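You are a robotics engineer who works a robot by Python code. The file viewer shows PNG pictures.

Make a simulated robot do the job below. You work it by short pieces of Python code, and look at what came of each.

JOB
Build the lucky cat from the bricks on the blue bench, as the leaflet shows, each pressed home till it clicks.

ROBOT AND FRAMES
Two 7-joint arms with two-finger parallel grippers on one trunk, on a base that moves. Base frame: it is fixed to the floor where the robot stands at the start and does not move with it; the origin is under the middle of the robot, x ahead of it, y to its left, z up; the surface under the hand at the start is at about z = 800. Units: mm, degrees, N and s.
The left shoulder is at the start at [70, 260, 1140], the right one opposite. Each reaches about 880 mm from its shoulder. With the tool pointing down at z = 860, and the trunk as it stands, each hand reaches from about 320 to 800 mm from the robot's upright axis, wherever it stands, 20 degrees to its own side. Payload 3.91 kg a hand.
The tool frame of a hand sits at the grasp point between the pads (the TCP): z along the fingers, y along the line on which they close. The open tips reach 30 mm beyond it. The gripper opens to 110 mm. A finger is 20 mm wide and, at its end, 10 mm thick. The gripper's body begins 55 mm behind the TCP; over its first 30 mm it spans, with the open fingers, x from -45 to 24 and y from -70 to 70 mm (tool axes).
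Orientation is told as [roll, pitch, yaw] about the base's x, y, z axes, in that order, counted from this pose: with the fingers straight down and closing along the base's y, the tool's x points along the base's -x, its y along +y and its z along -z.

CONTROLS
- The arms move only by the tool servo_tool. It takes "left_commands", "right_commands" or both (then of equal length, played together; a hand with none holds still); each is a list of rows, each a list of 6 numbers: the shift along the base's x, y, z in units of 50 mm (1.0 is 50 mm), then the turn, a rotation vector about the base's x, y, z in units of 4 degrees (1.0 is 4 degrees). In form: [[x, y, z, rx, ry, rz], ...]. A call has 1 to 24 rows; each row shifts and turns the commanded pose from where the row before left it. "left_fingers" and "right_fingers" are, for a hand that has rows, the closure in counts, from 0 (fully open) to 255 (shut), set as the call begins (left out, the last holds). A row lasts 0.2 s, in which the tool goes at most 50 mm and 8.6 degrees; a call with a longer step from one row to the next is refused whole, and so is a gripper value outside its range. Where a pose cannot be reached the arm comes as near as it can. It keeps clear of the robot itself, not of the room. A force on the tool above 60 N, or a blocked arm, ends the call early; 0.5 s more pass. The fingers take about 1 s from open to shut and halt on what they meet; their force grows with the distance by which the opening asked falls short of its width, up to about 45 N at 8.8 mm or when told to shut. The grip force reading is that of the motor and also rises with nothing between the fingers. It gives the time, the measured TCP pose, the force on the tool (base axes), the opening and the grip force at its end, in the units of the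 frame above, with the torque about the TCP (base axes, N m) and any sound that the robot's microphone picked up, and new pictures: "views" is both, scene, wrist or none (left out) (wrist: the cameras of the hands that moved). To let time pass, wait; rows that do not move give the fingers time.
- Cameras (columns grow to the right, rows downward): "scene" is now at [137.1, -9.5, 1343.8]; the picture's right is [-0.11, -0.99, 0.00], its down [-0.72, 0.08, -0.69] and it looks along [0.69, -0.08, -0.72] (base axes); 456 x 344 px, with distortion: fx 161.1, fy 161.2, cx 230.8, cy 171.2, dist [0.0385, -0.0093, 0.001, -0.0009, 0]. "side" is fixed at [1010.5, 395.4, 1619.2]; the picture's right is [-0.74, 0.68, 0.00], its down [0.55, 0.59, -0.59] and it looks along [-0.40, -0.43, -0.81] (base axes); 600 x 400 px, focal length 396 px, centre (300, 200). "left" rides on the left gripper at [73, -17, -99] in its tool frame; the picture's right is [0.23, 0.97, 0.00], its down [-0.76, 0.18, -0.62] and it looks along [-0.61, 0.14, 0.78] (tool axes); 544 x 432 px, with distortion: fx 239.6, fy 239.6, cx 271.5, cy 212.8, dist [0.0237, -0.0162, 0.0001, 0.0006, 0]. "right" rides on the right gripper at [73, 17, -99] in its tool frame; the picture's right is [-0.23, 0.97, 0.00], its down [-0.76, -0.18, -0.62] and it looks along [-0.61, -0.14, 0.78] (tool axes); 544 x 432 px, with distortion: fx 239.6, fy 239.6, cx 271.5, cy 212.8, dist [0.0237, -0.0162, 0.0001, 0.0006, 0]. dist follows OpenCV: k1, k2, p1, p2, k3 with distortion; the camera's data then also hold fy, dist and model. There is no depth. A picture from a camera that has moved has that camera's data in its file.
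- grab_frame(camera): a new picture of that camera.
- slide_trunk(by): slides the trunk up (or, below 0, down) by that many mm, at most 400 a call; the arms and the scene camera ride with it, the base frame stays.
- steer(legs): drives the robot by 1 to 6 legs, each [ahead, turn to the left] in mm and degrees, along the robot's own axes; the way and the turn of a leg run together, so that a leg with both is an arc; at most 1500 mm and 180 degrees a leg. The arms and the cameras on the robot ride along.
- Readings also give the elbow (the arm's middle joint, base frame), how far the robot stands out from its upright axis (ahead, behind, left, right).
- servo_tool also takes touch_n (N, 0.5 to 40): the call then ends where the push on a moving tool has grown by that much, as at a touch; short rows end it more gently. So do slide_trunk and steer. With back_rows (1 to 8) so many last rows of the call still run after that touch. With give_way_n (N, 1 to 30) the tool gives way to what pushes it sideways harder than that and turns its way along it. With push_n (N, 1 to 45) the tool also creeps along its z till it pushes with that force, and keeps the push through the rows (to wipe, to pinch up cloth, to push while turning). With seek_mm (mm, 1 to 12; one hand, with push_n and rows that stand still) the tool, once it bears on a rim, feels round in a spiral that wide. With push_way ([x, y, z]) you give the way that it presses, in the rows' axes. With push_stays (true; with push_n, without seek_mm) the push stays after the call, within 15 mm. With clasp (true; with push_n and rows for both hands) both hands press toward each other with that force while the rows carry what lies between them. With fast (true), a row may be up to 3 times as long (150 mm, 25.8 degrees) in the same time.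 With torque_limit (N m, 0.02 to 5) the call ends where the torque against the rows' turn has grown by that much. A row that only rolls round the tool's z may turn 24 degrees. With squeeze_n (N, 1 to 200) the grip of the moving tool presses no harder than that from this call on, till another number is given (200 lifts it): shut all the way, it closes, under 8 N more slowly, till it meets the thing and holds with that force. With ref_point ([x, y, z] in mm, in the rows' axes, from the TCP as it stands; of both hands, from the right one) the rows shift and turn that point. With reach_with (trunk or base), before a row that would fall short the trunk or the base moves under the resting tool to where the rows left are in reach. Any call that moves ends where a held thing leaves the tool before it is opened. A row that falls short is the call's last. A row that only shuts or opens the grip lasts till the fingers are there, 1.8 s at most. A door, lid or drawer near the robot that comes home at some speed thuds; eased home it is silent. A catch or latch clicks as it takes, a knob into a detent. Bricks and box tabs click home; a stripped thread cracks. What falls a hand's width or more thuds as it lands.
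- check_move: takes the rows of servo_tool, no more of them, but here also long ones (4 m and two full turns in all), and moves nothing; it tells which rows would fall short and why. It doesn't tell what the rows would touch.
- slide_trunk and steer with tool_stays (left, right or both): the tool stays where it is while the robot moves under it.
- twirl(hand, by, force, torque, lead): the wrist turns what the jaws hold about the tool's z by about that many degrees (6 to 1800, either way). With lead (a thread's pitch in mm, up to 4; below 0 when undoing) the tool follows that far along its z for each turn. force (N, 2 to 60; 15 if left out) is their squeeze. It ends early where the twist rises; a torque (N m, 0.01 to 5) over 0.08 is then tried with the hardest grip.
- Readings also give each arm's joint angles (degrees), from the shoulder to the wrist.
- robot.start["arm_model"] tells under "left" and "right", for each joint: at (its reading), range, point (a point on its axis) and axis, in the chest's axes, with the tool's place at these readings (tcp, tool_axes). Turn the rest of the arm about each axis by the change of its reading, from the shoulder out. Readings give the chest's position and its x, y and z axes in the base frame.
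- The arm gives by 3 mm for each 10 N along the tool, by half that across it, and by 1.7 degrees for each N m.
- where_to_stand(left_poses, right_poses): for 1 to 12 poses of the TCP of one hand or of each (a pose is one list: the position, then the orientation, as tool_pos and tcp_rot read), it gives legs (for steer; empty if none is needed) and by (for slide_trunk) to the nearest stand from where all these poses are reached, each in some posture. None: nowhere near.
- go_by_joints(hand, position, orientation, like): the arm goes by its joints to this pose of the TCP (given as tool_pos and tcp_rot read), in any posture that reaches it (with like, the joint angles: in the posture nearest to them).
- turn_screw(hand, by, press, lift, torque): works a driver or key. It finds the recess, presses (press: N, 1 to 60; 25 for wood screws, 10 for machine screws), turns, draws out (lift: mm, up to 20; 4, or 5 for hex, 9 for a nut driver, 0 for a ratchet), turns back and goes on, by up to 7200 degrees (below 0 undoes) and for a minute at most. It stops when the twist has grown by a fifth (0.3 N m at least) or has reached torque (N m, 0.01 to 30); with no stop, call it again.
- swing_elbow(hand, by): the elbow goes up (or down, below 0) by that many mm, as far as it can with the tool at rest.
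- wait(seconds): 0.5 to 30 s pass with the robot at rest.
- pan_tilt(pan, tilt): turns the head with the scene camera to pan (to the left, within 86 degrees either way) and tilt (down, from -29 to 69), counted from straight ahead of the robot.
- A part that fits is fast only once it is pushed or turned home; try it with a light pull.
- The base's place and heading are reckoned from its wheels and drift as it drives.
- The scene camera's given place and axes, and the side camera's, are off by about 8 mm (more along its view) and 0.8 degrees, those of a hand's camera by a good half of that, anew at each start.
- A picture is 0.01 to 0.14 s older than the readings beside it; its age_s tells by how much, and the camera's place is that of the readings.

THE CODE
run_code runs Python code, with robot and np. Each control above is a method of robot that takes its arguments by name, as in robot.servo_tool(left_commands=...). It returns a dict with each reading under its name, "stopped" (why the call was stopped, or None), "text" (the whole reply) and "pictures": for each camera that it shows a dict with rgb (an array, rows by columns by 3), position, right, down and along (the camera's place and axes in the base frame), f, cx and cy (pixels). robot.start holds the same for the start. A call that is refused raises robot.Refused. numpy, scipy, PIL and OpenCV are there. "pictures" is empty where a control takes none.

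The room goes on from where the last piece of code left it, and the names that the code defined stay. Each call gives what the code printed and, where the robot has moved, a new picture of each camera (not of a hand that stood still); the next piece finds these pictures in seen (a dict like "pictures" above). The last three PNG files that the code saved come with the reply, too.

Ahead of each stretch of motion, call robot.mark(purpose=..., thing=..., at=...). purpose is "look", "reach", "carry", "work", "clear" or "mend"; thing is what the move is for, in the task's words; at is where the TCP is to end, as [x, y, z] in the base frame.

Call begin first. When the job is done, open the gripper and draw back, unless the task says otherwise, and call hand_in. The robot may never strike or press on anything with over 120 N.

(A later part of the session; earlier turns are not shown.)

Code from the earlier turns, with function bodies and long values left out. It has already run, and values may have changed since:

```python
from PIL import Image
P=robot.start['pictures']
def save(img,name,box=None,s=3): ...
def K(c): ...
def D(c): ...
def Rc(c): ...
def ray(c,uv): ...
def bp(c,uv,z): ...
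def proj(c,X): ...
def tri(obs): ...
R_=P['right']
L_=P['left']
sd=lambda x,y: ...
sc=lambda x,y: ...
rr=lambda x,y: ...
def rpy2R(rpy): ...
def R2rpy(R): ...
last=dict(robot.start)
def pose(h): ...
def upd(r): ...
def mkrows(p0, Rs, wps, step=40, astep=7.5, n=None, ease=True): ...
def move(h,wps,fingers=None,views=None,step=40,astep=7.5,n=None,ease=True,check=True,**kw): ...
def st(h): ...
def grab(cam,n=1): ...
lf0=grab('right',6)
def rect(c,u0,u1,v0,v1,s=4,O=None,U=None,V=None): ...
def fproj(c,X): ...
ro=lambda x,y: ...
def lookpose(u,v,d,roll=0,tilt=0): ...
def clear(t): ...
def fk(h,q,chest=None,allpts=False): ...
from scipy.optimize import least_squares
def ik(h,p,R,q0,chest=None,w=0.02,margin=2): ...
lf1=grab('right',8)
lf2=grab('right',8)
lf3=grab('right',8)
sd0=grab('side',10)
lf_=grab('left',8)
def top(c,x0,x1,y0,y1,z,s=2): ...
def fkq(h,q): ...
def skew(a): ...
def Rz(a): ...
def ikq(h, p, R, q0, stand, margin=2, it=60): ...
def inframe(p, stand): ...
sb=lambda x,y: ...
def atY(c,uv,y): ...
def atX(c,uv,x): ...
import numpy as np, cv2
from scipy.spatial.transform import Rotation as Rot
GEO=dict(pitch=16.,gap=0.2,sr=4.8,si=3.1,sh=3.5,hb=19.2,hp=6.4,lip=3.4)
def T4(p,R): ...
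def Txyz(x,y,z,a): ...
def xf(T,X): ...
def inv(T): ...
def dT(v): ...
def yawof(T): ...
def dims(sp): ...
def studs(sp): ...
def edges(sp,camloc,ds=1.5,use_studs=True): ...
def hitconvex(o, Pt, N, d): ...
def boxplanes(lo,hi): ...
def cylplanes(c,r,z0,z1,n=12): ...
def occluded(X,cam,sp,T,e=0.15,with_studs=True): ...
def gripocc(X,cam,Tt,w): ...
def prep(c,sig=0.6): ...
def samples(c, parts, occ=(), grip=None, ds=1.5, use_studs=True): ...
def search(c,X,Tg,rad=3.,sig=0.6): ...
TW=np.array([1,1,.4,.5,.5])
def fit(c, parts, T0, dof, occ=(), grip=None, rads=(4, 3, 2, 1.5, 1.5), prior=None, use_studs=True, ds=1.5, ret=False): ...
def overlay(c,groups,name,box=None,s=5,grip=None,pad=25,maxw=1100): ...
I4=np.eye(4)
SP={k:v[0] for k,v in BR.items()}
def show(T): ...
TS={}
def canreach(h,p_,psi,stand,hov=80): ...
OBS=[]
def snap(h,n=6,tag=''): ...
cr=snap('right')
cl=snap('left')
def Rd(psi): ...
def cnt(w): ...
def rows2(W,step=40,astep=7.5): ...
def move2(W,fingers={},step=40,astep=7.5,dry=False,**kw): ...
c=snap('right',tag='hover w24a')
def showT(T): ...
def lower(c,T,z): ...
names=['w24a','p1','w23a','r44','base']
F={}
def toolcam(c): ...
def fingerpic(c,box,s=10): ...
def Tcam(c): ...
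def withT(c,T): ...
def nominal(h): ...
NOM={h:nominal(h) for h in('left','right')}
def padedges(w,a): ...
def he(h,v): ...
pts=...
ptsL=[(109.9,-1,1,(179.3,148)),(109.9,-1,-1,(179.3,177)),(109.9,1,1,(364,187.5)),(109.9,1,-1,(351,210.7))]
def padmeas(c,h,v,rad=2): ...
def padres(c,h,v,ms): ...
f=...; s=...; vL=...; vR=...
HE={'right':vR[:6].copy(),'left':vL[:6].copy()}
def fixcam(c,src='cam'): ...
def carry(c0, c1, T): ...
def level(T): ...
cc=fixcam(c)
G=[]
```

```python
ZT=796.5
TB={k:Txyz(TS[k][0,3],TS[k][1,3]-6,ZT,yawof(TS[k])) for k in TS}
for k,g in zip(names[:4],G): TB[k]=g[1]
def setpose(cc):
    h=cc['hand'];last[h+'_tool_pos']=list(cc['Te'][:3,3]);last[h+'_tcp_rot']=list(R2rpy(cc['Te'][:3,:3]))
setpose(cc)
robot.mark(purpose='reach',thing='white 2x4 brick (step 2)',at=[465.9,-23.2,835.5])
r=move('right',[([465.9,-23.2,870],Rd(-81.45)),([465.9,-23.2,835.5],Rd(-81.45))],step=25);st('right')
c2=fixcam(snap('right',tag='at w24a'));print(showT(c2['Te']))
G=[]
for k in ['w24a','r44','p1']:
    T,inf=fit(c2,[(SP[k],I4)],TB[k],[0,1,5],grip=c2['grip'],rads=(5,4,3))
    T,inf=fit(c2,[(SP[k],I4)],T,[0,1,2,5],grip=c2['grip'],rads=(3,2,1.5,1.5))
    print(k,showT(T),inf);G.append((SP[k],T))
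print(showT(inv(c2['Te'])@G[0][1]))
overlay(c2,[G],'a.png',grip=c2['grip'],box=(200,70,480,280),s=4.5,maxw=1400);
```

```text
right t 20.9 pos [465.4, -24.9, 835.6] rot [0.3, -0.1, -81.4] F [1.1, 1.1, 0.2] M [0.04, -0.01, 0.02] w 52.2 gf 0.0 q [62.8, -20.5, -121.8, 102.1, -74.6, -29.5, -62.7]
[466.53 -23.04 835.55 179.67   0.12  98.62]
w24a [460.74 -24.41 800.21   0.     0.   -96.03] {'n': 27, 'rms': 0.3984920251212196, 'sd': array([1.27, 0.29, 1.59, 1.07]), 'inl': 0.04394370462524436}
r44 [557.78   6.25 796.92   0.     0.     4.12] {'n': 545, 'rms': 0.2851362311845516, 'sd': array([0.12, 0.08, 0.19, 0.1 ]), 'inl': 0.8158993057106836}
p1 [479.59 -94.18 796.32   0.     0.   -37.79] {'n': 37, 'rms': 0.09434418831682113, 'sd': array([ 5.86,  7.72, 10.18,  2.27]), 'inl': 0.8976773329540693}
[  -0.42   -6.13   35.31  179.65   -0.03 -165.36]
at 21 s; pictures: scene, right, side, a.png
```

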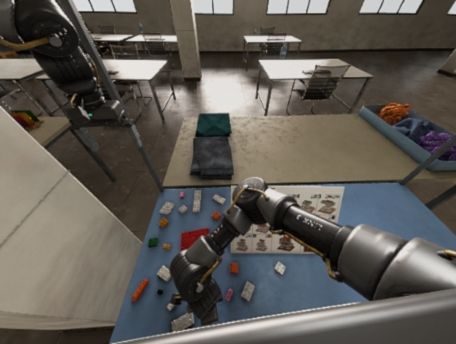

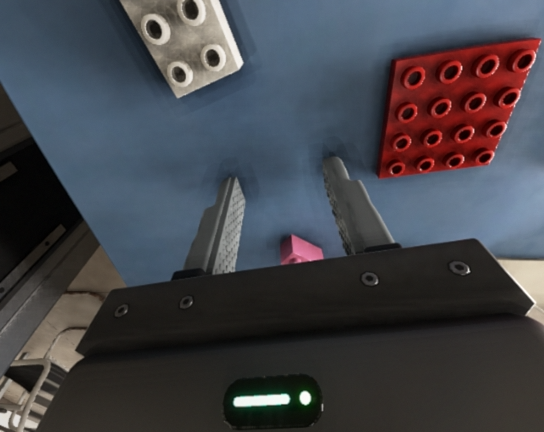

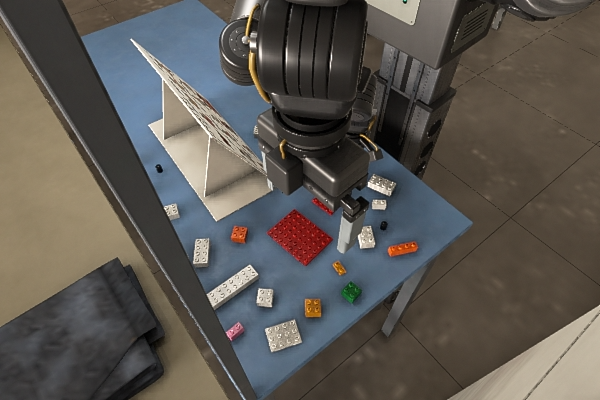

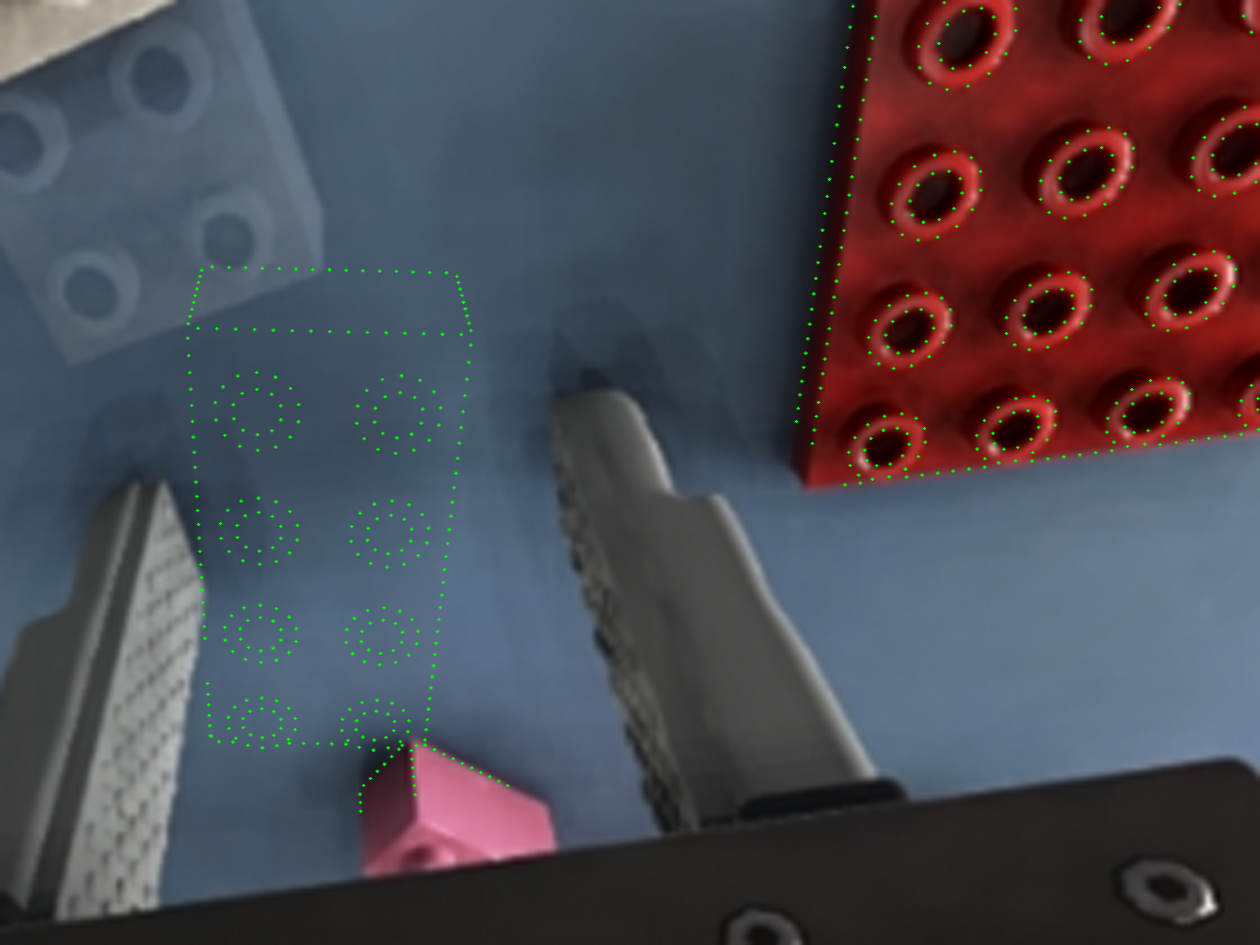

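```python
print(r['text'][-300:])
c3=fixcam(snap('right',tag='after slide'));sd1=grab('side',6)
d=np.abs(sd1['rgbf']-sd0['rgbf']).max(2)
Image.fromarray(np.hstack([cv2.resize(x['rgb'][110:370,180:450],None,fx=2.5,fy=2.5,interpolation=cv2.INTER_CUBIC) for x in(sd0,sd1)])).save('a.png')
def gradimg(c,sig):
    key='_g%.2f'%sig
    if key not in c:
        I=prep(c,sig);gy,gx=np.gradient(I,axis=(0,1))
        c[key]=[(gx*gx).sum(2).astype(np.float32),(gx*gy).sum(2).astype(np.float32),(gy*gy).sum(2).astype(np.float32)]
    return c[key]
def coarse(c,parts,T0,rxy=10,dxy=1.,yaws=(0,),occ=(),grip=None,sig=1.,cap=12):
    X,Tg,Ty,Id=samples(c,[(sp,T0@t) for sp,t in parts],occ,grip,ds=3.)
    if len(X)<8: return T0,0
    if len(X)>500:
        keep=(Ty<3)|(np.random.default_rng(0).random(len(X))<350/len(X));X,Tg,Ty=X[keep],Tg[keep],Ty[keep]
    A,B,C_=gradimg(c,sig);Xl=xf(inv(T0),X);Tl=Tg@T0[:3,:3];best=(-1,None)
    g=np.arange(-rxy,rxy+1e-6,dxy);D_=np.array([[x,y,0] for x in g for y in g]);w=TW[Ty]*np.where(Ty>=3,.7,1)
    for a in yaws:
        T=T0@Txyz(0,0,0,a);Xw=xf(T,Xl);uv0=fproj(c,Xw);t=fproj(c,Xw+.3*Tl@T[:3,:3].T)-uv0;t/=np.linalg.norm(t,axis=1)[:,None]+1e-9;nx,ny=-t[:,1],t[:,0]
        uv=fproj(c,Xw[None]+(D_@T0[:3,:3].T)[:,None]).astype(np.float32)
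        s=[cv2.remap(M,uv[...,0],uv[...,1],cv2.INTER_LINEAR) for M in(A,B,C_)]
        gn=np.sqrt(np.maximum(s[0]*nx*nx+2*s[1]*nx*ny+s[2]*ny*ny,0));gt=np.sqrt(np.maximum(s[0]*ny*ny-2*s[1]*nx*ny+s[2]*nx*nx,0))
        sc_=((np.minimum(gn,cap)-np.minimum(gt,cap))*w).sum(1)/w.sum();j=sc_.argmax()
        if sc_[j]>best[0]: best=(sc_[j],T0@Txyz(D_[j,0],D_[j,1],0,a))
    return best[1],best[0]
p_=bp(c3,[(180,75),(213,56)],ZT+23.5);print(p_)
ax=np.array([p_[1,1]-p_[0,1],p_[0,0]-p_[1,0]]);ax/=np.linalg.norm(ax);ax*=np.sign(ax[1]);ctr=p_.mean(0)[:2]+24*ax
T=Txyz(ctr[0],ctr[1],ZT,np.degrees(np.arctan2(-ax[1],-ax[0])))
T,s_=coarse(c3,[(SP['w24a'],I4)],T,4,.7,(-4,-2,0,2,4));T,inf=fit(c3,[(SP['w24a'],I4)],T,[0,1,2,5],rads=(3,2,2,1.5));print(showT(T),inf)
overlay(c3,[[(SP['w24a'],T)]],'b.png',s=6);TB['w24a']=T
```

```text
of: [230.0, -30.0]
trunk travel left (down, up): [-845.0, 95.0]
robot x, y, heading: [260.5, -73.8, -0.0]
stands out: [619.0, 284.0, 502.0, 333.0]
chest position: [258.9, -78.1, 1335.7]
chest axes: [[1.0, 0.0014, -0.0002], [-0.0014, 1.0, -0.0001], [0.0002, 0.0001, 1.0]]
head pan, tilt: [-6.3, 46.4]
[[427.47  40.26 820.  ]
 [442.87  45.76 820.  ]]
[427.5   65.72 796.36   0.     0.   -73.37] {'n': 162, 'rms': 0.28102768420225566, 'sd': array([0.06, 0.17, 0.42, 0.29]), 'inl': 0.8056843236057966}
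at 21 s; pictures: a.png, b.png
```

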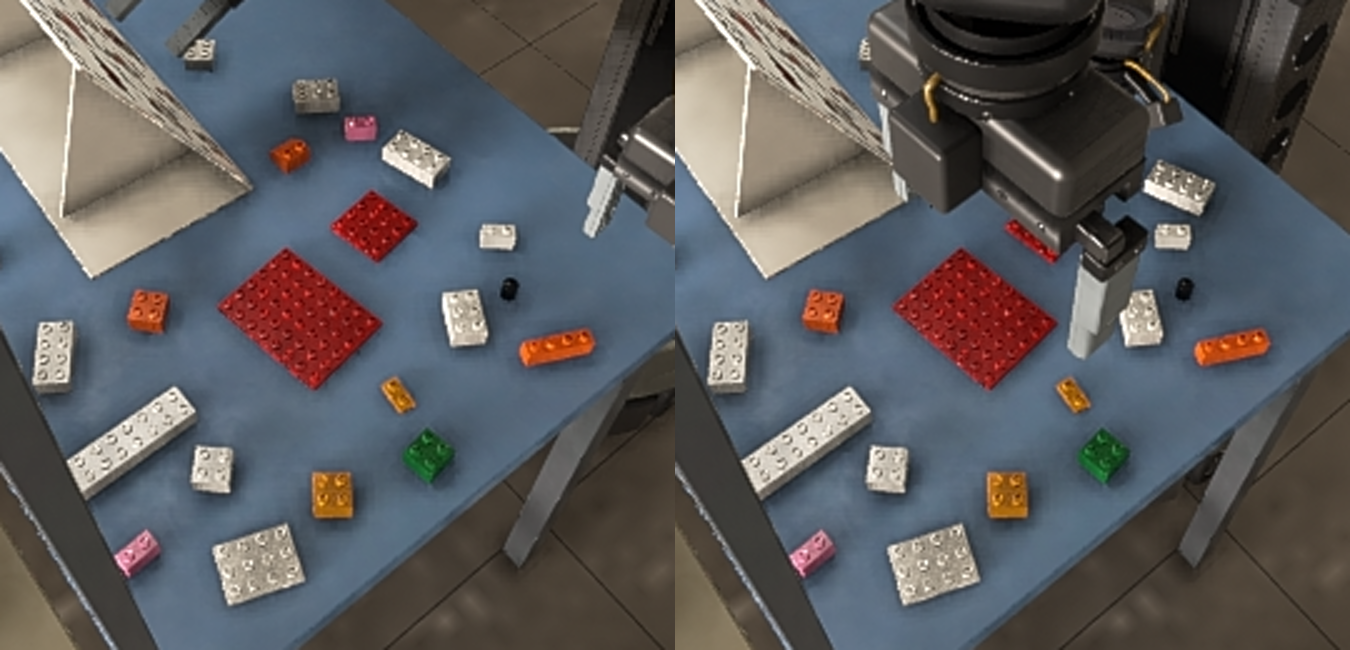

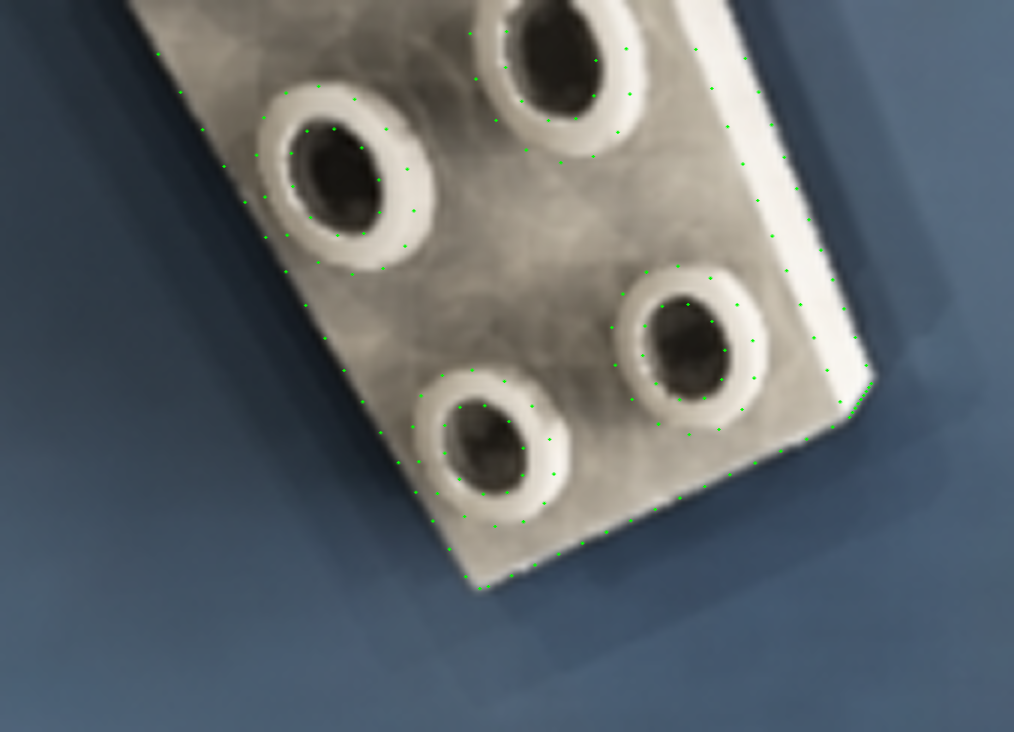

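```python
setpose(c3)
for psi in(-73.4,):
  for hv in(875,):
    move2({'right':[([464,-18,hv],Rd(-81)),([427.5,65.7,hv],Rd(psi)),([427.5,65.7,835],Rd(psi))]},dry=True,step=25)
for cz in (1260,1335,1380,1425):
    print(cz,canreach('right',[427.5,65.7,835],-73.4,(258.9,-78.1,0,cz),hov=50),canreach('left',[427.5,65.7,835],-73.4,(258.9,-78.1,0,cz),hov=50),canreach('left',[427.5,65.7,835],-253.4,(258.9,-78.1,0,cz),hov=50))
```

```text
8 right hand would fall short: row 3, 4, 5, 6 (row 3: the arm would meet the robot's body; short by 21.0 mm and 2.0 degrees; the last pose is in reach with the trunk moved by -650.0 mm; with reach_with the robot looks for a place from which the rows are in reach)
1260 X X X
1335 X X X
1380 X X X
1425 X X X
at 21 s; pictures: scene, side
```

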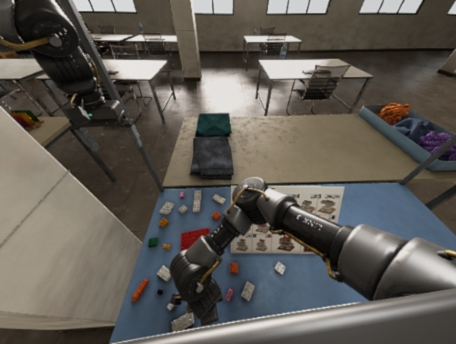

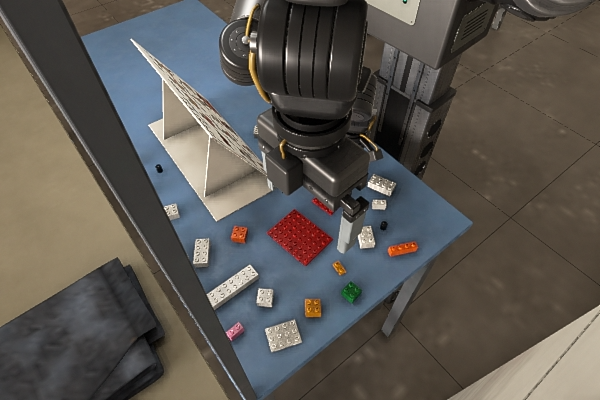

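```python
WR=[([470,-40,900],Rd(-85)),([530,-240,950],Rd(-120)),([535,-297,950],Rd(-135))]
for psi in(-73.4,-253.4):
  for dz in(0,-50,-90):
    WL=[([650,200,1100+dz],Rd(psi/2)),([480,110,950+dz],Rd(psi*.9)),([427.5,65.7,890+dz],Rd(psi)),([427.5,65.7,835+dz],Rd(psi))]
    print(psi,dz);move2({'right':WR,'left':WL},dry=True,step=50,astep=14)
for k in ['y22','w24b']:
  WL=[([800,150,1000],Rd(-90)),(np.r_[TB[k][:2,3],900],Rd(-128)),(np.r_[TB[k][:2,3],835],Rd(-128))]
  move2({'right':WR,'left':WL},dry=True,step=50,astep=14)
```

```text
-73.4 0
14 left hand would fall short: row 8, 9, 10, 11, 12 (row 8: joint 3, 4 at its end (1 is at the shoulder); short by 49.0 mm and 6.0 degrees; the last pose is in reach with the trunk moved by -650.0 mm; with reach_with the robot looks for a place from which the rows are in reach)
-73.4 -50
15 every row is in reach
-73.4 -90
15 every row is in reach
-253.4 0
21 left hand would fall short: row 13, 14, 15, 16, 17, 18, 19, 20, 21 (row 13: joint 3, 4 at its end (1 is at the shoulder); short by 25.0 mm and 10.0 degrees; the last pose is in reach with the trunk moved by -650.0 mm; with reach_with the robot looks for a place from which the rows are in reach)
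-253.4 -50
21 every row is in reach
-253.4 -90
21 every row is in reach
12 every row is in reach
15 left hand would fall short: row 14, 15 (row 14: joint 2, 3 at its end (1 is at the shoulder); short by 23.0 mm and 0.0 degrees; another posture of the arm reaches the last pose; with reach_with the robot looks for a place from which the rows are in reach)
at 21 s; pictures: scene, side
```

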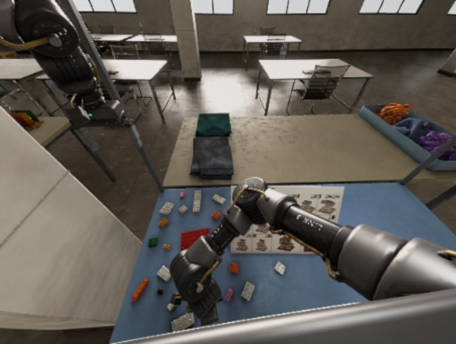

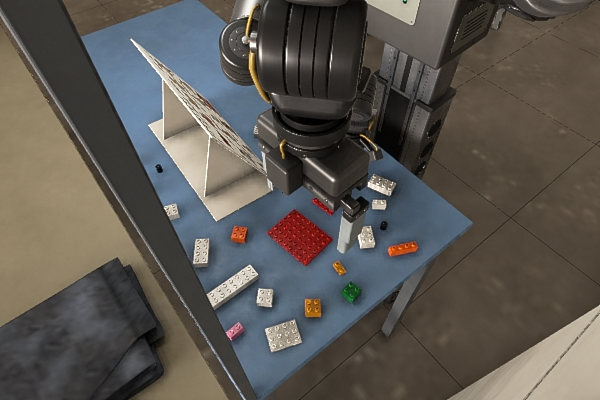

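```python
robot.mark(purpose='mend',thing='white 2x4 brick (step 2), slid away',at=[427.5,65.7,835.])
r=upd(robot.slide_trunk(by=55));st('right');st('left')
WR=[([490,-110,930],Rd(-95)),([530,-250,950],Rd(-125)),([535,-297,950],Rd(-135))]
WL=[([650,200,1100],Rd(-37)),([480,110,950],Rd(-66)),([427.5,65.7,900],Rd(-73.4))]
r=move2({'right':WR,'left':WL},fingers={'left':cnt(50)});st('right');st('left')
c4=fixcam(snap('left',tag='hover w24a'));print(showT(c4['Te']))
def locate(c,k,rxy=8,yaws=(-3,0,3),zfree=True,occ=None,T0=None):
    T0=TB[k] if T0 is None else T0
    if occ is None: occ=[]
    rnd=SP[k][2]=='r'
    T,s_=coarse(c,[(SP[k],I4)],T0,rxy,1.,(0,) if rnd else yaws,occ,c.get('grip'))
    d=[0,1] if rnd else [0,1,5]
    T,inf=fit(c,[(SP[k],I4)],T,d,occ,c.get('grip'),rads=(3,2))
    T,inf=fit(c,[(SP[k],I4)],T,sorted(d+[2]) if zfree else d,occ,c.get('grip'),rads=(2,1.5,1.5),prior=[99,99,1.5,9,9,99])
    return T,inf
def fmt(inf): return 'n%d rms%.2f inl%.2f sd%s'%(inf['n'],inf['rms'],inf['inl'],np.round(inf['sd'],2))
def visible(c,k,mn=60): return len(samples(c,[(SP[k],TB[k])],(),c.get('grip'),ds=3.)[0])>=mn
def survey(c,keys,name='a.png',**kw):
    R={}
    for k in keys:
        if not visible(c,k,25): continue
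        T,inf=locate(c,k,**kw);R[k]=(T,inf);print(k,show(T),'d',show(T)-show(TB[k]),fmt(inf))
    if name and R: overlay(c,[[(SP[k],R[k][0]) for k in R]],name,grip=c.get('grip'),s=4)
    return R
R=survey(c4,['w24a','w12','r44','p1','k1','w23b'])
```

```text
right t 22.4 pos [465.4, -23.7, 891.3] rot [0.4, -0.1, -81.3] F [0.1, -0.1, 0.4] M [0.0, 0.0, 0.02] w 52.2 gf 0.0 q [63.3, -20.9, -122.2, 102.3, -74.1, -29.2, -62.2]
left t 22.4 pos [823.2, 207.3, 1309.9] rot [0.0, 0.0, 0.1] F [-0.5, 0.4, -0.1] M [0.01, -0.01, 0.01] w 109.9 gf 0.0 q [124.5, 29.0, -116.6, 86.5, -83.8, 30.2, 142.1]
right t 26.2 pos [535.7, -296.8, 949.3] rot [-0.3, 0.0, -135.2] F [-0.3, -0.9, 0.0] M [-0.03, -0.02, -0.01] w 52.2 gf 0.0 q [76.2, 26.8, -124.5, 135.5, -67.8, -37.1, -29.7]
left t 26.2 pos [427.9, 65.3, 898.3] rot [0.0, 0.2, -73.3] F [-0.4, -0.2, -1.0] M [0.01, -0.03, 0.03] w 49.7 gf 0.1 q [64.6, -4.6, -139.3, 133.2, -73.0, -49.8, 158.3]
[428.79  65.97 898.02 179.82  -0.1  106.77]
w24a [428.06  66.17 796.21 -72.91] d [ 0.56  0.45 -0.15  0.46] n385 rms0.18 inl0.85 sd[0.18 0.08 0.46 0.18]
w12 [480.82 102.56 795.7  -44.91] d [ 1.48  2.58 -0.8   3.69] n158 rms0.20 inl0.72 sd[0.48 0.27 1.03 0.56]
k1 [520.8  151.82 794.95   0.  ] d [ 0.91  2.22 -1.55  0.  ] n89 rms0.46 inl0.49 sd[0.94 0.21 1.3 ]
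w23b [576.11 144.08 795.5   53.7 ] d [ 2.54  3.43 -1.   -0.06] n307 rms0.23 inl0.86 sd[0.39 0.45 0.58 0.3 ]
at 26 s; pictures: scene, right, left, side, a.png
```

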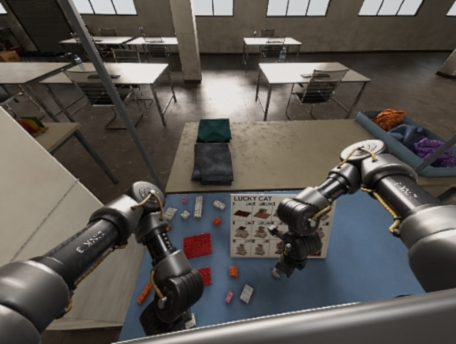

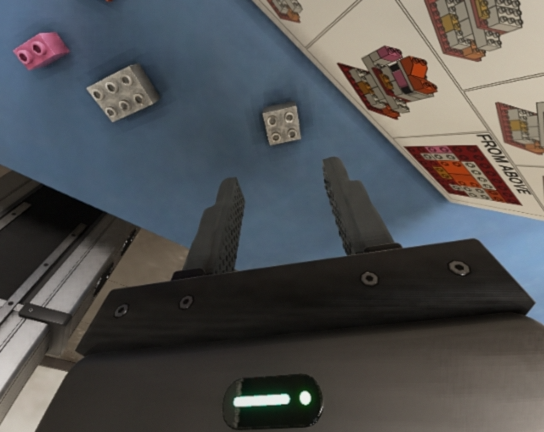

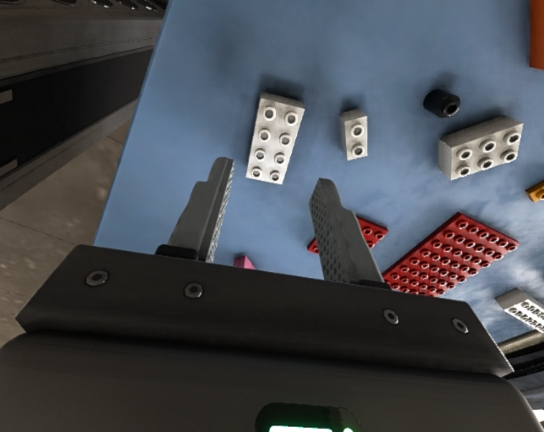

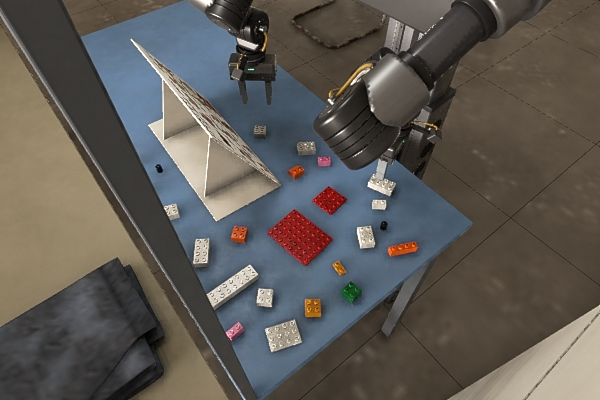

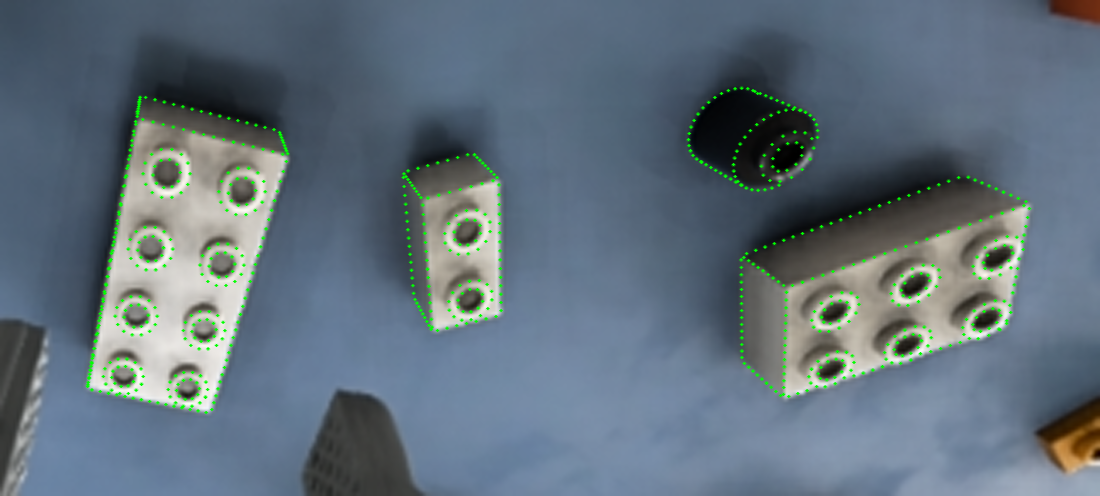

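```python
for k in R: TB[k]=R[k][0]
c5=fixcam(snap('right',tag='hover w22a'))
R5=survey(c5,['w22a','w23a','p1'],name=None)
for k in R5: TB[k]=R5[k][0]
setpose(c4)
Z6=[[0.]*6]
def sound(r):
    return [l for l in r['text'].split('\n') if 'sound' in l.lower() or 'heard' in l.lower() or 'click' in l.lower()]
def grip(h,w,**kw):
    return upd(robot.servo_tool(**{h+'_commands':Z6,h+'_fingers':int(round(cnt(w)))},**kw))
tgt=np.r_[TB['w24a'][:2,3],834.3]
robot.mark(purpose='reach',thing='white 2x4 brick (step 2)',at=[float(x) for x in tgt])
r=move('left',[(tgt+[0,0,35],Rd(-72.9)),(tgt,Rd(-72.9))],step=22);st('left')
c6=fixcam(snap('left',n=4,tag='at w24a'));T,inf=locate(c6,'w24a',rxy=4);rel=inv(c6['Te'])@T;print(showT(c6['Te']),show(T),showT(rel),fmt(inf))
if inf['inl']>.6 and np.abs(rel[:2,3]).max()<2.5:
    r=grip('left',0);st('left')
    c7=fixcam(snap('left',tag='grip w24a'));T,inf=locate(c7,'w24a',rxy=3);print(showT(c7['Te']),show(T),showT(inv(c7['Te'])@T),fmt(inf))
    overlay(c7,[[(SP['w24a'],T)]],'a.png',grip=c7['grip'],s=6)
```

```text
w22a [ 535.85 -299.14  797.66   43.86] d [-0.41 -1.77  1.16 -1.38] n207 rms0.22 inl0.79 sd[0.37 0.13 1.04 0.55]
w23a [ 481.48 -160.38  797.72  -37.69] d [-0.16  2.81  2.3  -0.71] n265 rms0.22 inl0.84 sd[0.52 0.08 0.81 0.27]
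p1 [478.07 -90.86 795.92 -38.52] d [-1.02  3.75 -0.03 -1.05] n161 rms0.24 inl0.78 sd[0.99 0.26 1.16 0.42]
left t 27.4 pos [427.7, 65.8, 835.5] rot [0.0, 0.1, -73.2] F [0.3, -0.2, -0.4] M [0.0, 0.0, 0.0] w 49.7 gf 0.0 q [53.6, 8.5, -131.1, 119.9, -67.7, -53.5, 130.8]
[ 429.01   65.63  834.28 -179.97   -0.09  106.74] [428.46  66.23 796.   -72.71] [   0.68   -0.34   38.27 -179.97    0.09  179.45] n386 rms0.25 inl0.88 sd[0.15 0.06 0.26 0.14]
left t 28.2 pos [427.8, 65.7, 835.5] rot [-0.1, 0.1, -73.2] F [0.1, 0.2, -0.2] M [-0.03, 0.0, 0.04] w 30.3 gf 45.2 q [53.6, 8.6, -131.1, 119.9, -67.5, -53.6, 130.6]
[ 427.94   65.99  834.97 -179.89   -0.08  106.78] [428.22  66.19 796.75 -73.19] [   0.06    0.4    38.22 -179.89    0.08  179.97] n296 rms0.29 inl0.78 sd[0.17 0.1  0.3  0.2 ]
at 28 s; pictures: scene, left, side, a.png
```

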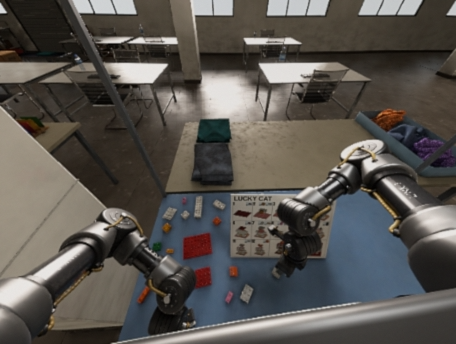

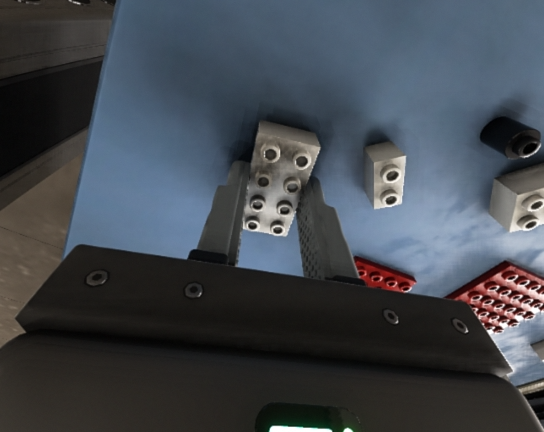

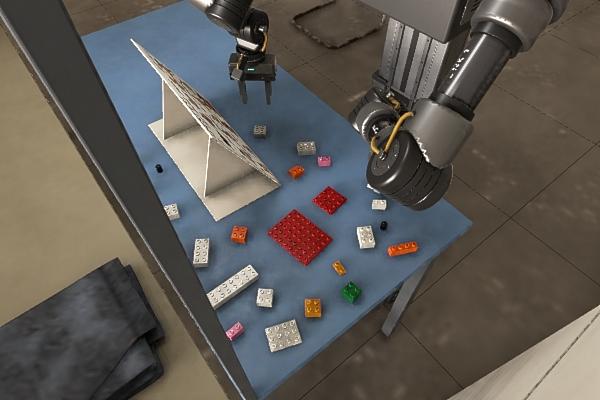

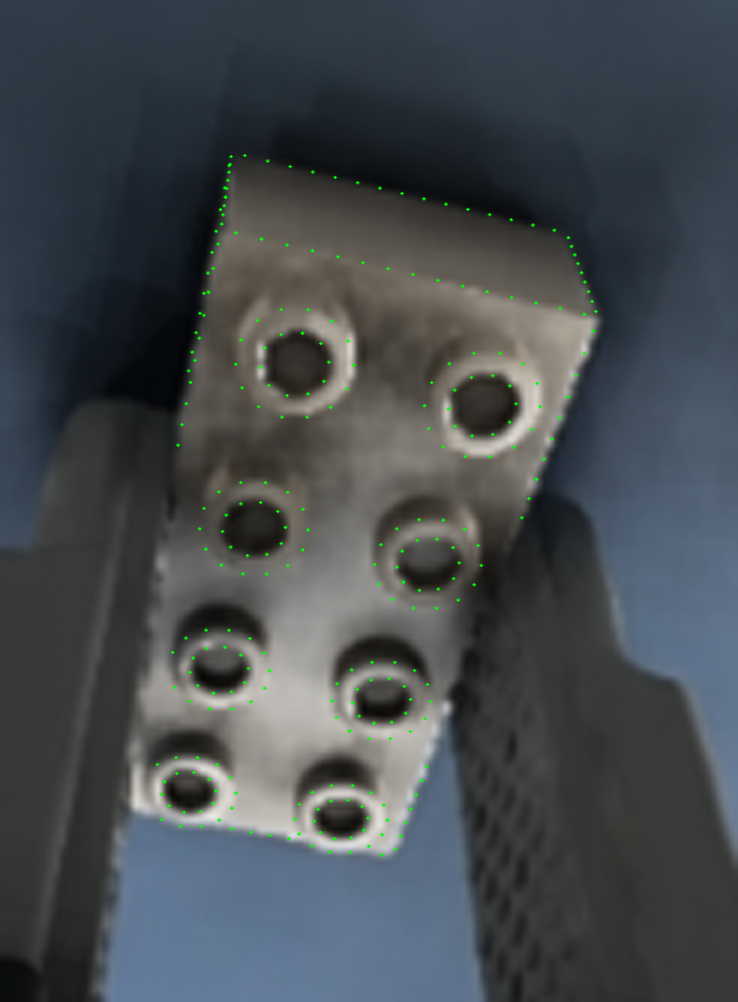

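```python
def geofit(items,iters=3):
    Ts=[t for _,_,t in items]
    for it in range(iters):
        rowsJ=[];rs=[];ws=[];n=len(items)
        for i,(c,k,_) in enumerate(items):
            T,inf=fit(c,[(SP[k],I4)],Ts[i],range(6),grip=c.get('grip'),rads=(2,1.5),ret=True,ds=1.,prior=[9,9,9,.3,.3,9]);Ts[i]=T
            Xl,m,nn,Ty=inf['Xl'],inf['m'],inf['nn'],inf['Ty'];a,b,h=dims(SP[k])
            f=lambda Xl,T:((fproj(c,xf(T,Xl))-m)*nn).sum(1);r0=f(Xl,T)
            J=np.zeros((len(r0),6*n+6))
            for j in range(6):
                v=np.zeros(6);v[j]=.01;J[:,6*i+j]=(f(Xl,T@dT(v))-r0)/.01
            S_=studs(SP[k]);near=S_[np.linalg.norm(Xl[:,None,:2]-S_[None],axis=2).argmin(1)];rad=np.c_[Xl[:,:2]-near,np.zeros(len(Xl))];rad/=np.linalg.norm(rad,axis=1)[:,None]
            ez=np.array([0,0,1.]);out=np.c_[np.sign(Xl[:,0])*(np.abs(np.abs(Xl[:,0])-a)<.01),np.sign(Xl[:,1])*(np.abs(np.abs(Xl[:,1])-b)<.01),np.zeros(len(Xl))]
            Ds=[(Ty>=3)[:,None]*ez,(Ty==3)[:,None]*rad,(Ty==4)[:,None]*rad,-.5*out*(Ty<3)[:,None],-((Ty==2)*(SP[k][2]!='p'))[:,None].astype(float)*ez,-((Ty==2)*(SP[k][2]=='p'))[:,None].astype(float)*ez]
            for j,d in enumerate(Ds): J[:,6*n+j]=(f(Xl+.01*d,T)-r0)/.01
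            rowsJ.append(J);rs.append(r0);ws.append(inf['w']/(1+(r0/.5)**2))
        J=np.concatenate(rowsJ);r0=np.concatenate(rs);w=np.concatenate(ws)
        H=J.T@(J*w[:,None])+np.diag([.01,.01,.01,10,10,.01]*n+[.1]*6);d=-np.linalg.solve(H,J.T@(w*r0))[-6:]
        for key,x in zip(['sh','sr','si','gap'],d): GEO[key]+=float(x)
        print(d.round(2),np.sqrt(np.diag(np.linalg.inv(H)))[-6:].round(2),{k:round(v,2) for k,v in GEO.items()})
    for (c,k,_),T in zip(items,Ts): print(k,showT(T))
    return Ts
items=[(c6,'w24a',locate(c6,'w24a',3)[0]),(c4,'w24a',TB['w24a']),(c4,'w23b',TB['w23b']),(c3,'w24a',locate(c3,'w24a',3)[0]),(c3,'r44',locate(c3,'r44',3)[0]),(c5,'w23a',TB['w23a']),(c6,'w12',locate(c6,'w12',3)[0]),(cc,'r44',TB['r44'])]
Ts=geofit(items,4)
overlay(c3,[[(SP['r44'],Ts[4])]],'a.png',grip=c3['grip'],s=6);
```

```text
[-0.01 -0.09 -0.05  0.01 -0.18 -0.35] [0.09 0.04 0.04 0.09 0.3  0.33] {'pitch': 16.0, 'gap': 0.21, 'sr': 4.71, 'si': 2.75, 'sh': 4.29, 'hb': 19.2, 'hp': 6.4, 'lip': 3.4}
[-0.01 -0.03 -0.01 -0.01 -0.15 -0.3 ] [0.09 0.04 0.04 0.09 0.3  0.33] {'pitch': 16.0, 'gap': 0.21, 'sr': 4.68, 'si': 2.74, 'sh': 4.28, 'hb': 19.2, 'hp': 6.4, 'lip': 3.4}
[-0.   -0.01 -0.   -0.01 -0.13 -0.33] [0.09 0.04 0.04 0.09 0.3  0.33] {'pitch': 16.0, 'gap': 0.2, 'sr': 4.66, 'si': 2.74, 'sh': 4.27, 'hb': 19.2, 'hp': 6.4, 'lip': 3.4}
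[-0.   -0.   -0.   -0.01 -0.11 -0.32] [0.09 0.04 0.04 0.09 0.3  0.34] {'pitch': 16.0, 'gap': 0.19, 'sr': 4.66, 'si': 2.73, 'sh': 4.27, 'hb': 19.2, 'hp': 6.4, 'lip': 3.4}
w24a [428.5   66.31 796.08   0.26   0.08 -72.67]
w24a [428.07  66.19 796.23   0.09   0.01 -72.91]
w23b [576.68 144.1  795.1   -0.38  -0.2   53.73]
w24a [427.56  65.73 796.38   0.33  -0.   -73.37]
r44 [557.98   6.24 796.73   0.09  -0.45   4.22]
w23a [ 481.92 -160.74  798.77   -0.03    0.23  -37.69]
w12 [482.01 102.47 795.06  -0.02  -0.22 -45.  ]
r44 [557.24   5.48 796.1    0.39   0.09   4.25]
at 28 s; pictures: a.png
```

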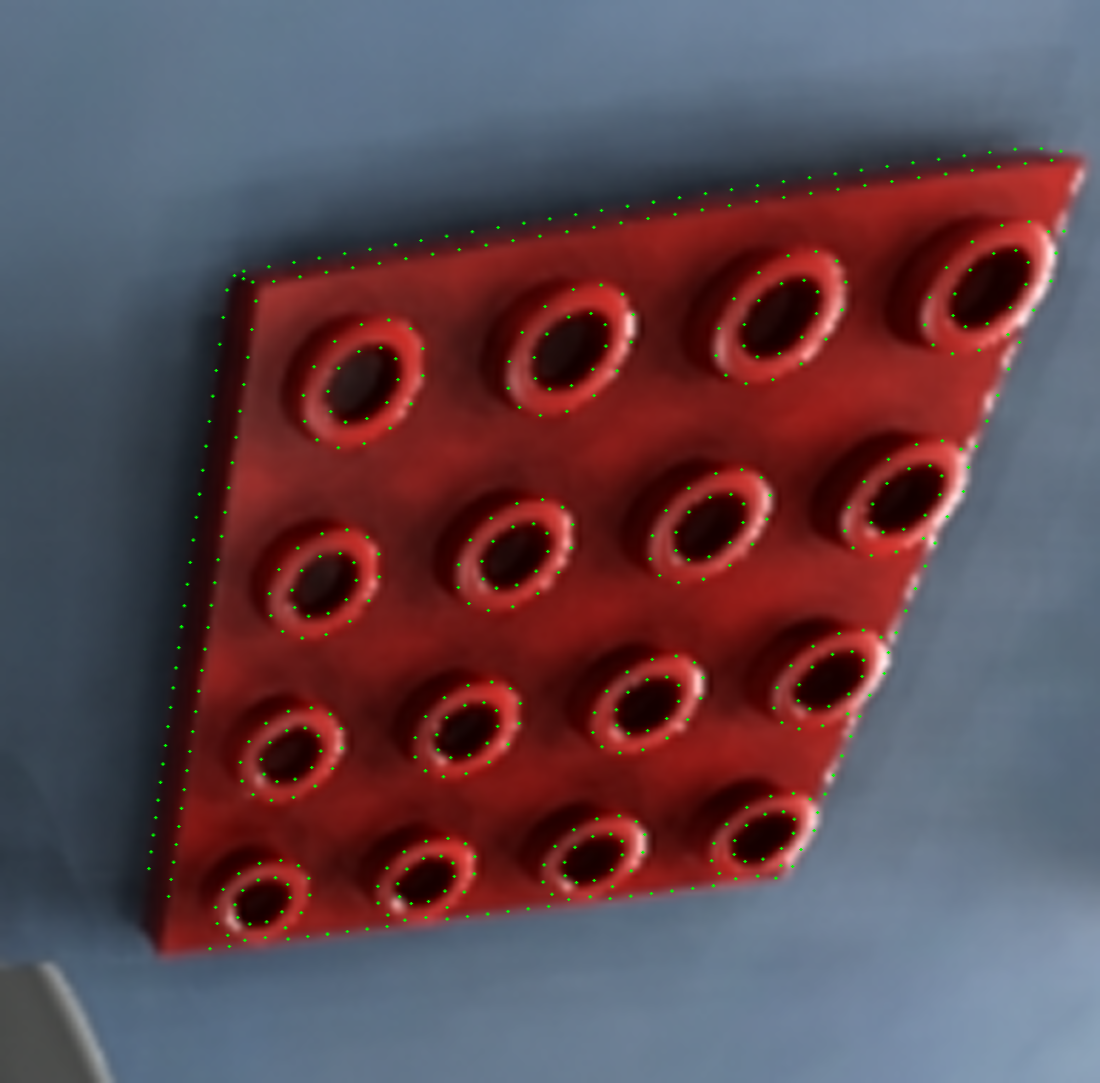

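```python
def slot(c0,c1,r0,r1,lev,yaw=0): return Txyz(((c0+c1)/2-3.5)*16,((r0+r1)/2-2.5)*16,6.4+lev,yaw)
SL={'A':slot(2,5,3,4,0),'Y':slot(3,4,1,2,0),'FL':slot(1,2,1,2,0),'FR':slot(5,6,1,2,0),'O':slot(6,7,3,4,0),
 'B1':slot(2,3,2,4,19.2,90),'B2':slot(4,5,2,4,19.2,90),'ARM':slot(0,7,2,3,38.4),'O4':slot(2,5,4,4,38.4),'COL':slot(2,5,1,4,57.6),
 'H1':slot(2,3,2,4,64,90),'H2':slot(4,5,2,4,64,90),'BELL':slot(3,4,1,1,64),'PW':slot(0,0,2,3,57.6,90),'PP':slot(0,0,2,3,76.8,90),
 'HB':slot(2,5,3,4,83.2),'NOSE':slot(3,4,2,2,83.2),'E1':slot(2,2,2,2,83.2),'E2':slot(5,5,2,2,83.2),'TOP':slot(2,5,2,4,102.4),'EAR1':slot(2,3,2,3,108.8,0),'EAR2':slot(4,5,2,3,108.8,180)}
MODEL=[(SP['base'],I4)];PLACED={}
TM=Txyz(685,35,ZT,-85.7)
HELD={}
HELD['left']=('w24a',inv(c7['Te'])@T)
def toolfor(Tb,Trel): # tool pose that puts the held brick at Tb
    T=Tb@inv(Trel);return T[:3,3],T[:3,:3]
def up(T,d): T=T.copy();T[2,3]+=d;return T
def measure(h,n=6,rxy=6,yaws=(-1.5,0,1.5),name='a.png',tilt=True,hr=2):
    global TM
    c=fixcam(snap(h,n=n));setpose(c)
    occ=[]
    if HELD.get(h):
        k,Trel=HELD[h];Tb=c['Te']@Trel;d=[0,1,2,3,4] if SP[k][2]=='r' else list(range(6))
        if hr>2: Tb,_=coarse(c,[(SP[k],I4)],Tb,hr,.7,(0,),(),c['grip'])
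        Tb,infb=fit(c,[(SP[k],I4)],Tb,d,(),c['grip'],rads=(2.5,2,1.5,1.5),prior=[2,2,.5,.6,.6,1],ds=1.)
        occ=[(SP[k],Tb)];c['Tb']=Tb;c['rel']=inv(c['Te'])@Tb
        print(' held',k,showT(c['rel']),fmt(infb))
    T,s_=coarse(c,MODEL,TM,rxy,1.,yaws,occ,c['grip']) if rxy else (TM,0)
    T,inf=fit(c,MODEL,T,[0,1,2,5],occ,c['grip'],rads=(3,2,1.5,1.5))
    print(' model',show(T),fmt(inf),'Te',c['Te'][:3,3].round(2),R2rpy(c['Te'][:3,:3]).round(2))
    if tilt:
        T6,inf6=fit(c,MODEL,T,range(6),occ,c['grip'],rads=(1.5,1.5));print('  6dof',showT(T6),fmt(inf6));c['TM6']=T6
    c['TM']=T;c['minf']=inf
    if inf['inl']>.5: TM=T
    if name: overlay(c,[[(sp,T@t) for sp,t in MODEL]]+([occ] if occ else []),name,grip=c['grip'],s=4,pad=12,maxw=1000)
    return c
p_,R_t=toolfor(up(TM@SL['A'],20),HELD['left'][1]);print(p_,R2rpy(R_t))
setpose(c7);p0,R0_=pose('left')
robot.mark(purpose='carry',thing='white 2x4 brick (step 2)',at=[float(x) for x in p_-[0,0,20]])
r=move('left',[(p0+[5,0,42],R0_),(p0*.5+p_*.5+[0,0,45],Rd(-80)),(p_+[-15,0,20],R_t),(p_,R_t)]);st('left')
m1=measure('left');print('err in slot',showT(inv(m1['TM']@SL['A'])@m1['Tb']))
```

```text
[700.63  36.07 861.12] [ -0.11   0.08 -85.73]
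left t 30.7 pos [700.2, 37.2, 863.0] rot [0.0, -0.2, -85.6] F [1.5, -0.1, -0.6] M [-0.03, -0.02, 0.02] w 30.3 gf 45.1 q [71.3, 12.0, -118.2, 88.0, -57.0, -17.1, 79.9]
 held w24a [   0.4     0.4    38.   -179.87   -0.19  179.96] n346 rms0.27 inl0.72 sd[0.18 0.14 0.24 0.36 0.28 0.19]
 model [686.05  34.53 796.71 -85.7 ] n759 rms0.31 inl0.77 sd[0.05 0.05 0.17 0.06] Te [701.03  37.47 861.82] [  0.13  -0.22 -85.57]
  6dof [686.14  34.52 797.07   0.18  -0.46 -85.64] n760 rms0.30 inl0.80 sd[0.07 0.06 0.23 0.31 0.29 0.07]
err in slot [-2.06 -0.35 20.71  0.26 -0.03  0.17]
at 31 s; pictures: scene, left, side, a.png
```

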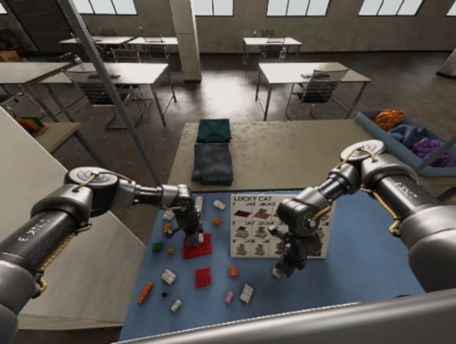

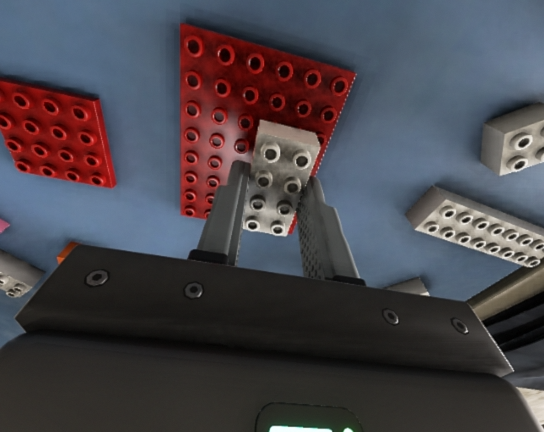

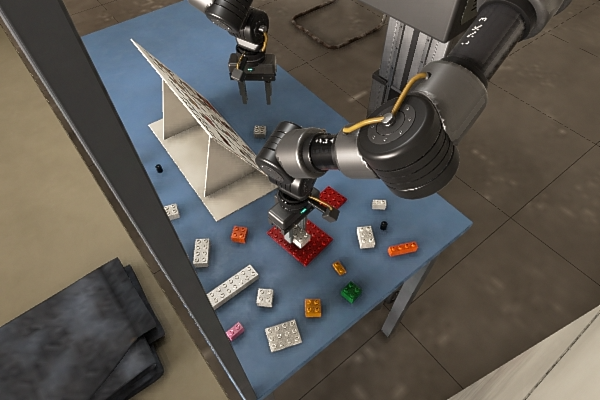

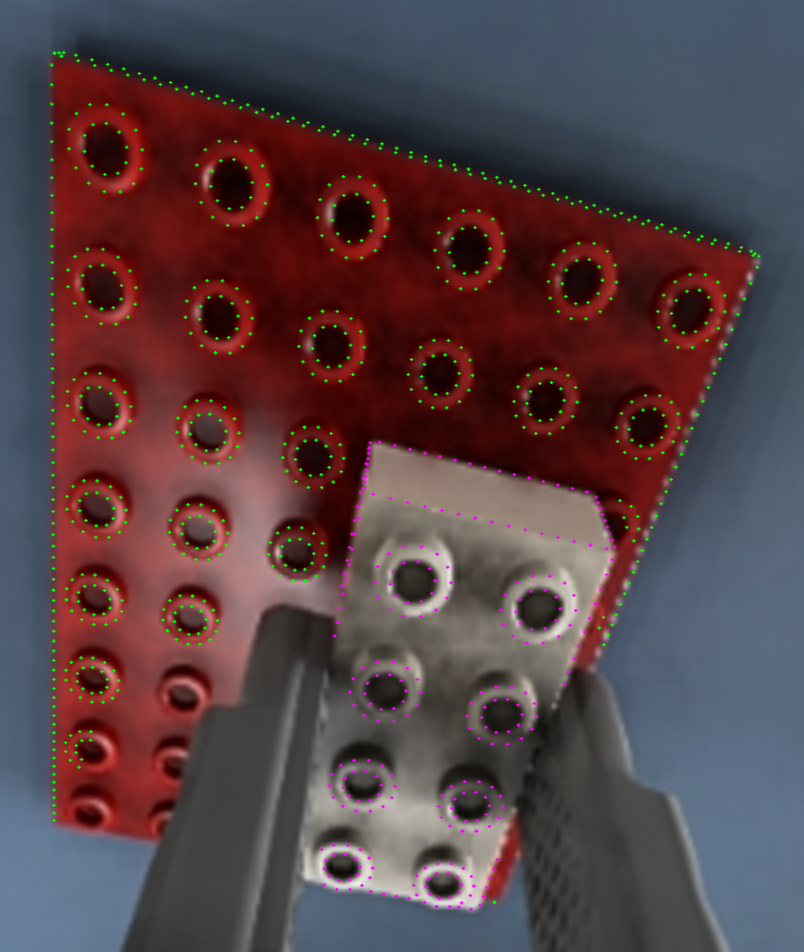

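```python
def align(h,c,sl,dz,sym=None,n=2,lev=True):
    Tt=up(c['TM']@sl,dz);p_,R_t=toolfor(Tt,c['rel'])
    setpose(c);return move(h,[(p_,R_t)],n=n,ease=False)
def err(c,sl): return showT(inv(c['TM']@sl)@c['Tb'])
r=align('left',m1,SL['A'],7);st('left')
m2=measure('left',rxy=2,name=None);print('err',err(m2,SL['A']))
```

```text
left t 31.3 pos [700.8, 32.8, 849.7] rot [-0.5, -0.1, -85.5] F [-0.1, 0.5, 0.1] M [-0.01, -0.02, 0.01] w 30.3 gf 45.0 q [69.8, 11.0, -118.5, 84.8, -56.0, -16.4, 78.1]
 held w24a [   0.44    0.43   37.83 -179.68   -0.12  179.87] n350 rms0.29 inl0.80 sd[0.18 0.14 0.25 0.36 0.27 0.19]
 model [685.48  34.85 796.81 -85.6 ] n783 rms0.31 inl0.77 sd[0.05 0.05 0.13 0.06] Te [701.02  35.44 848.36] [ -0.5   -0.09 -85.51]
  6dof [685.48  34.88 796.82  -0.11   0.03 -85.61] n782 rms0.30 inl0.77 sd[0.06 0.05 0.14 0.21 0.16 0.06]
err [ 0.23 -0.36  7.32 -0.18  0.04  0.22]
at 31 s; pictures: scene, left, side
```

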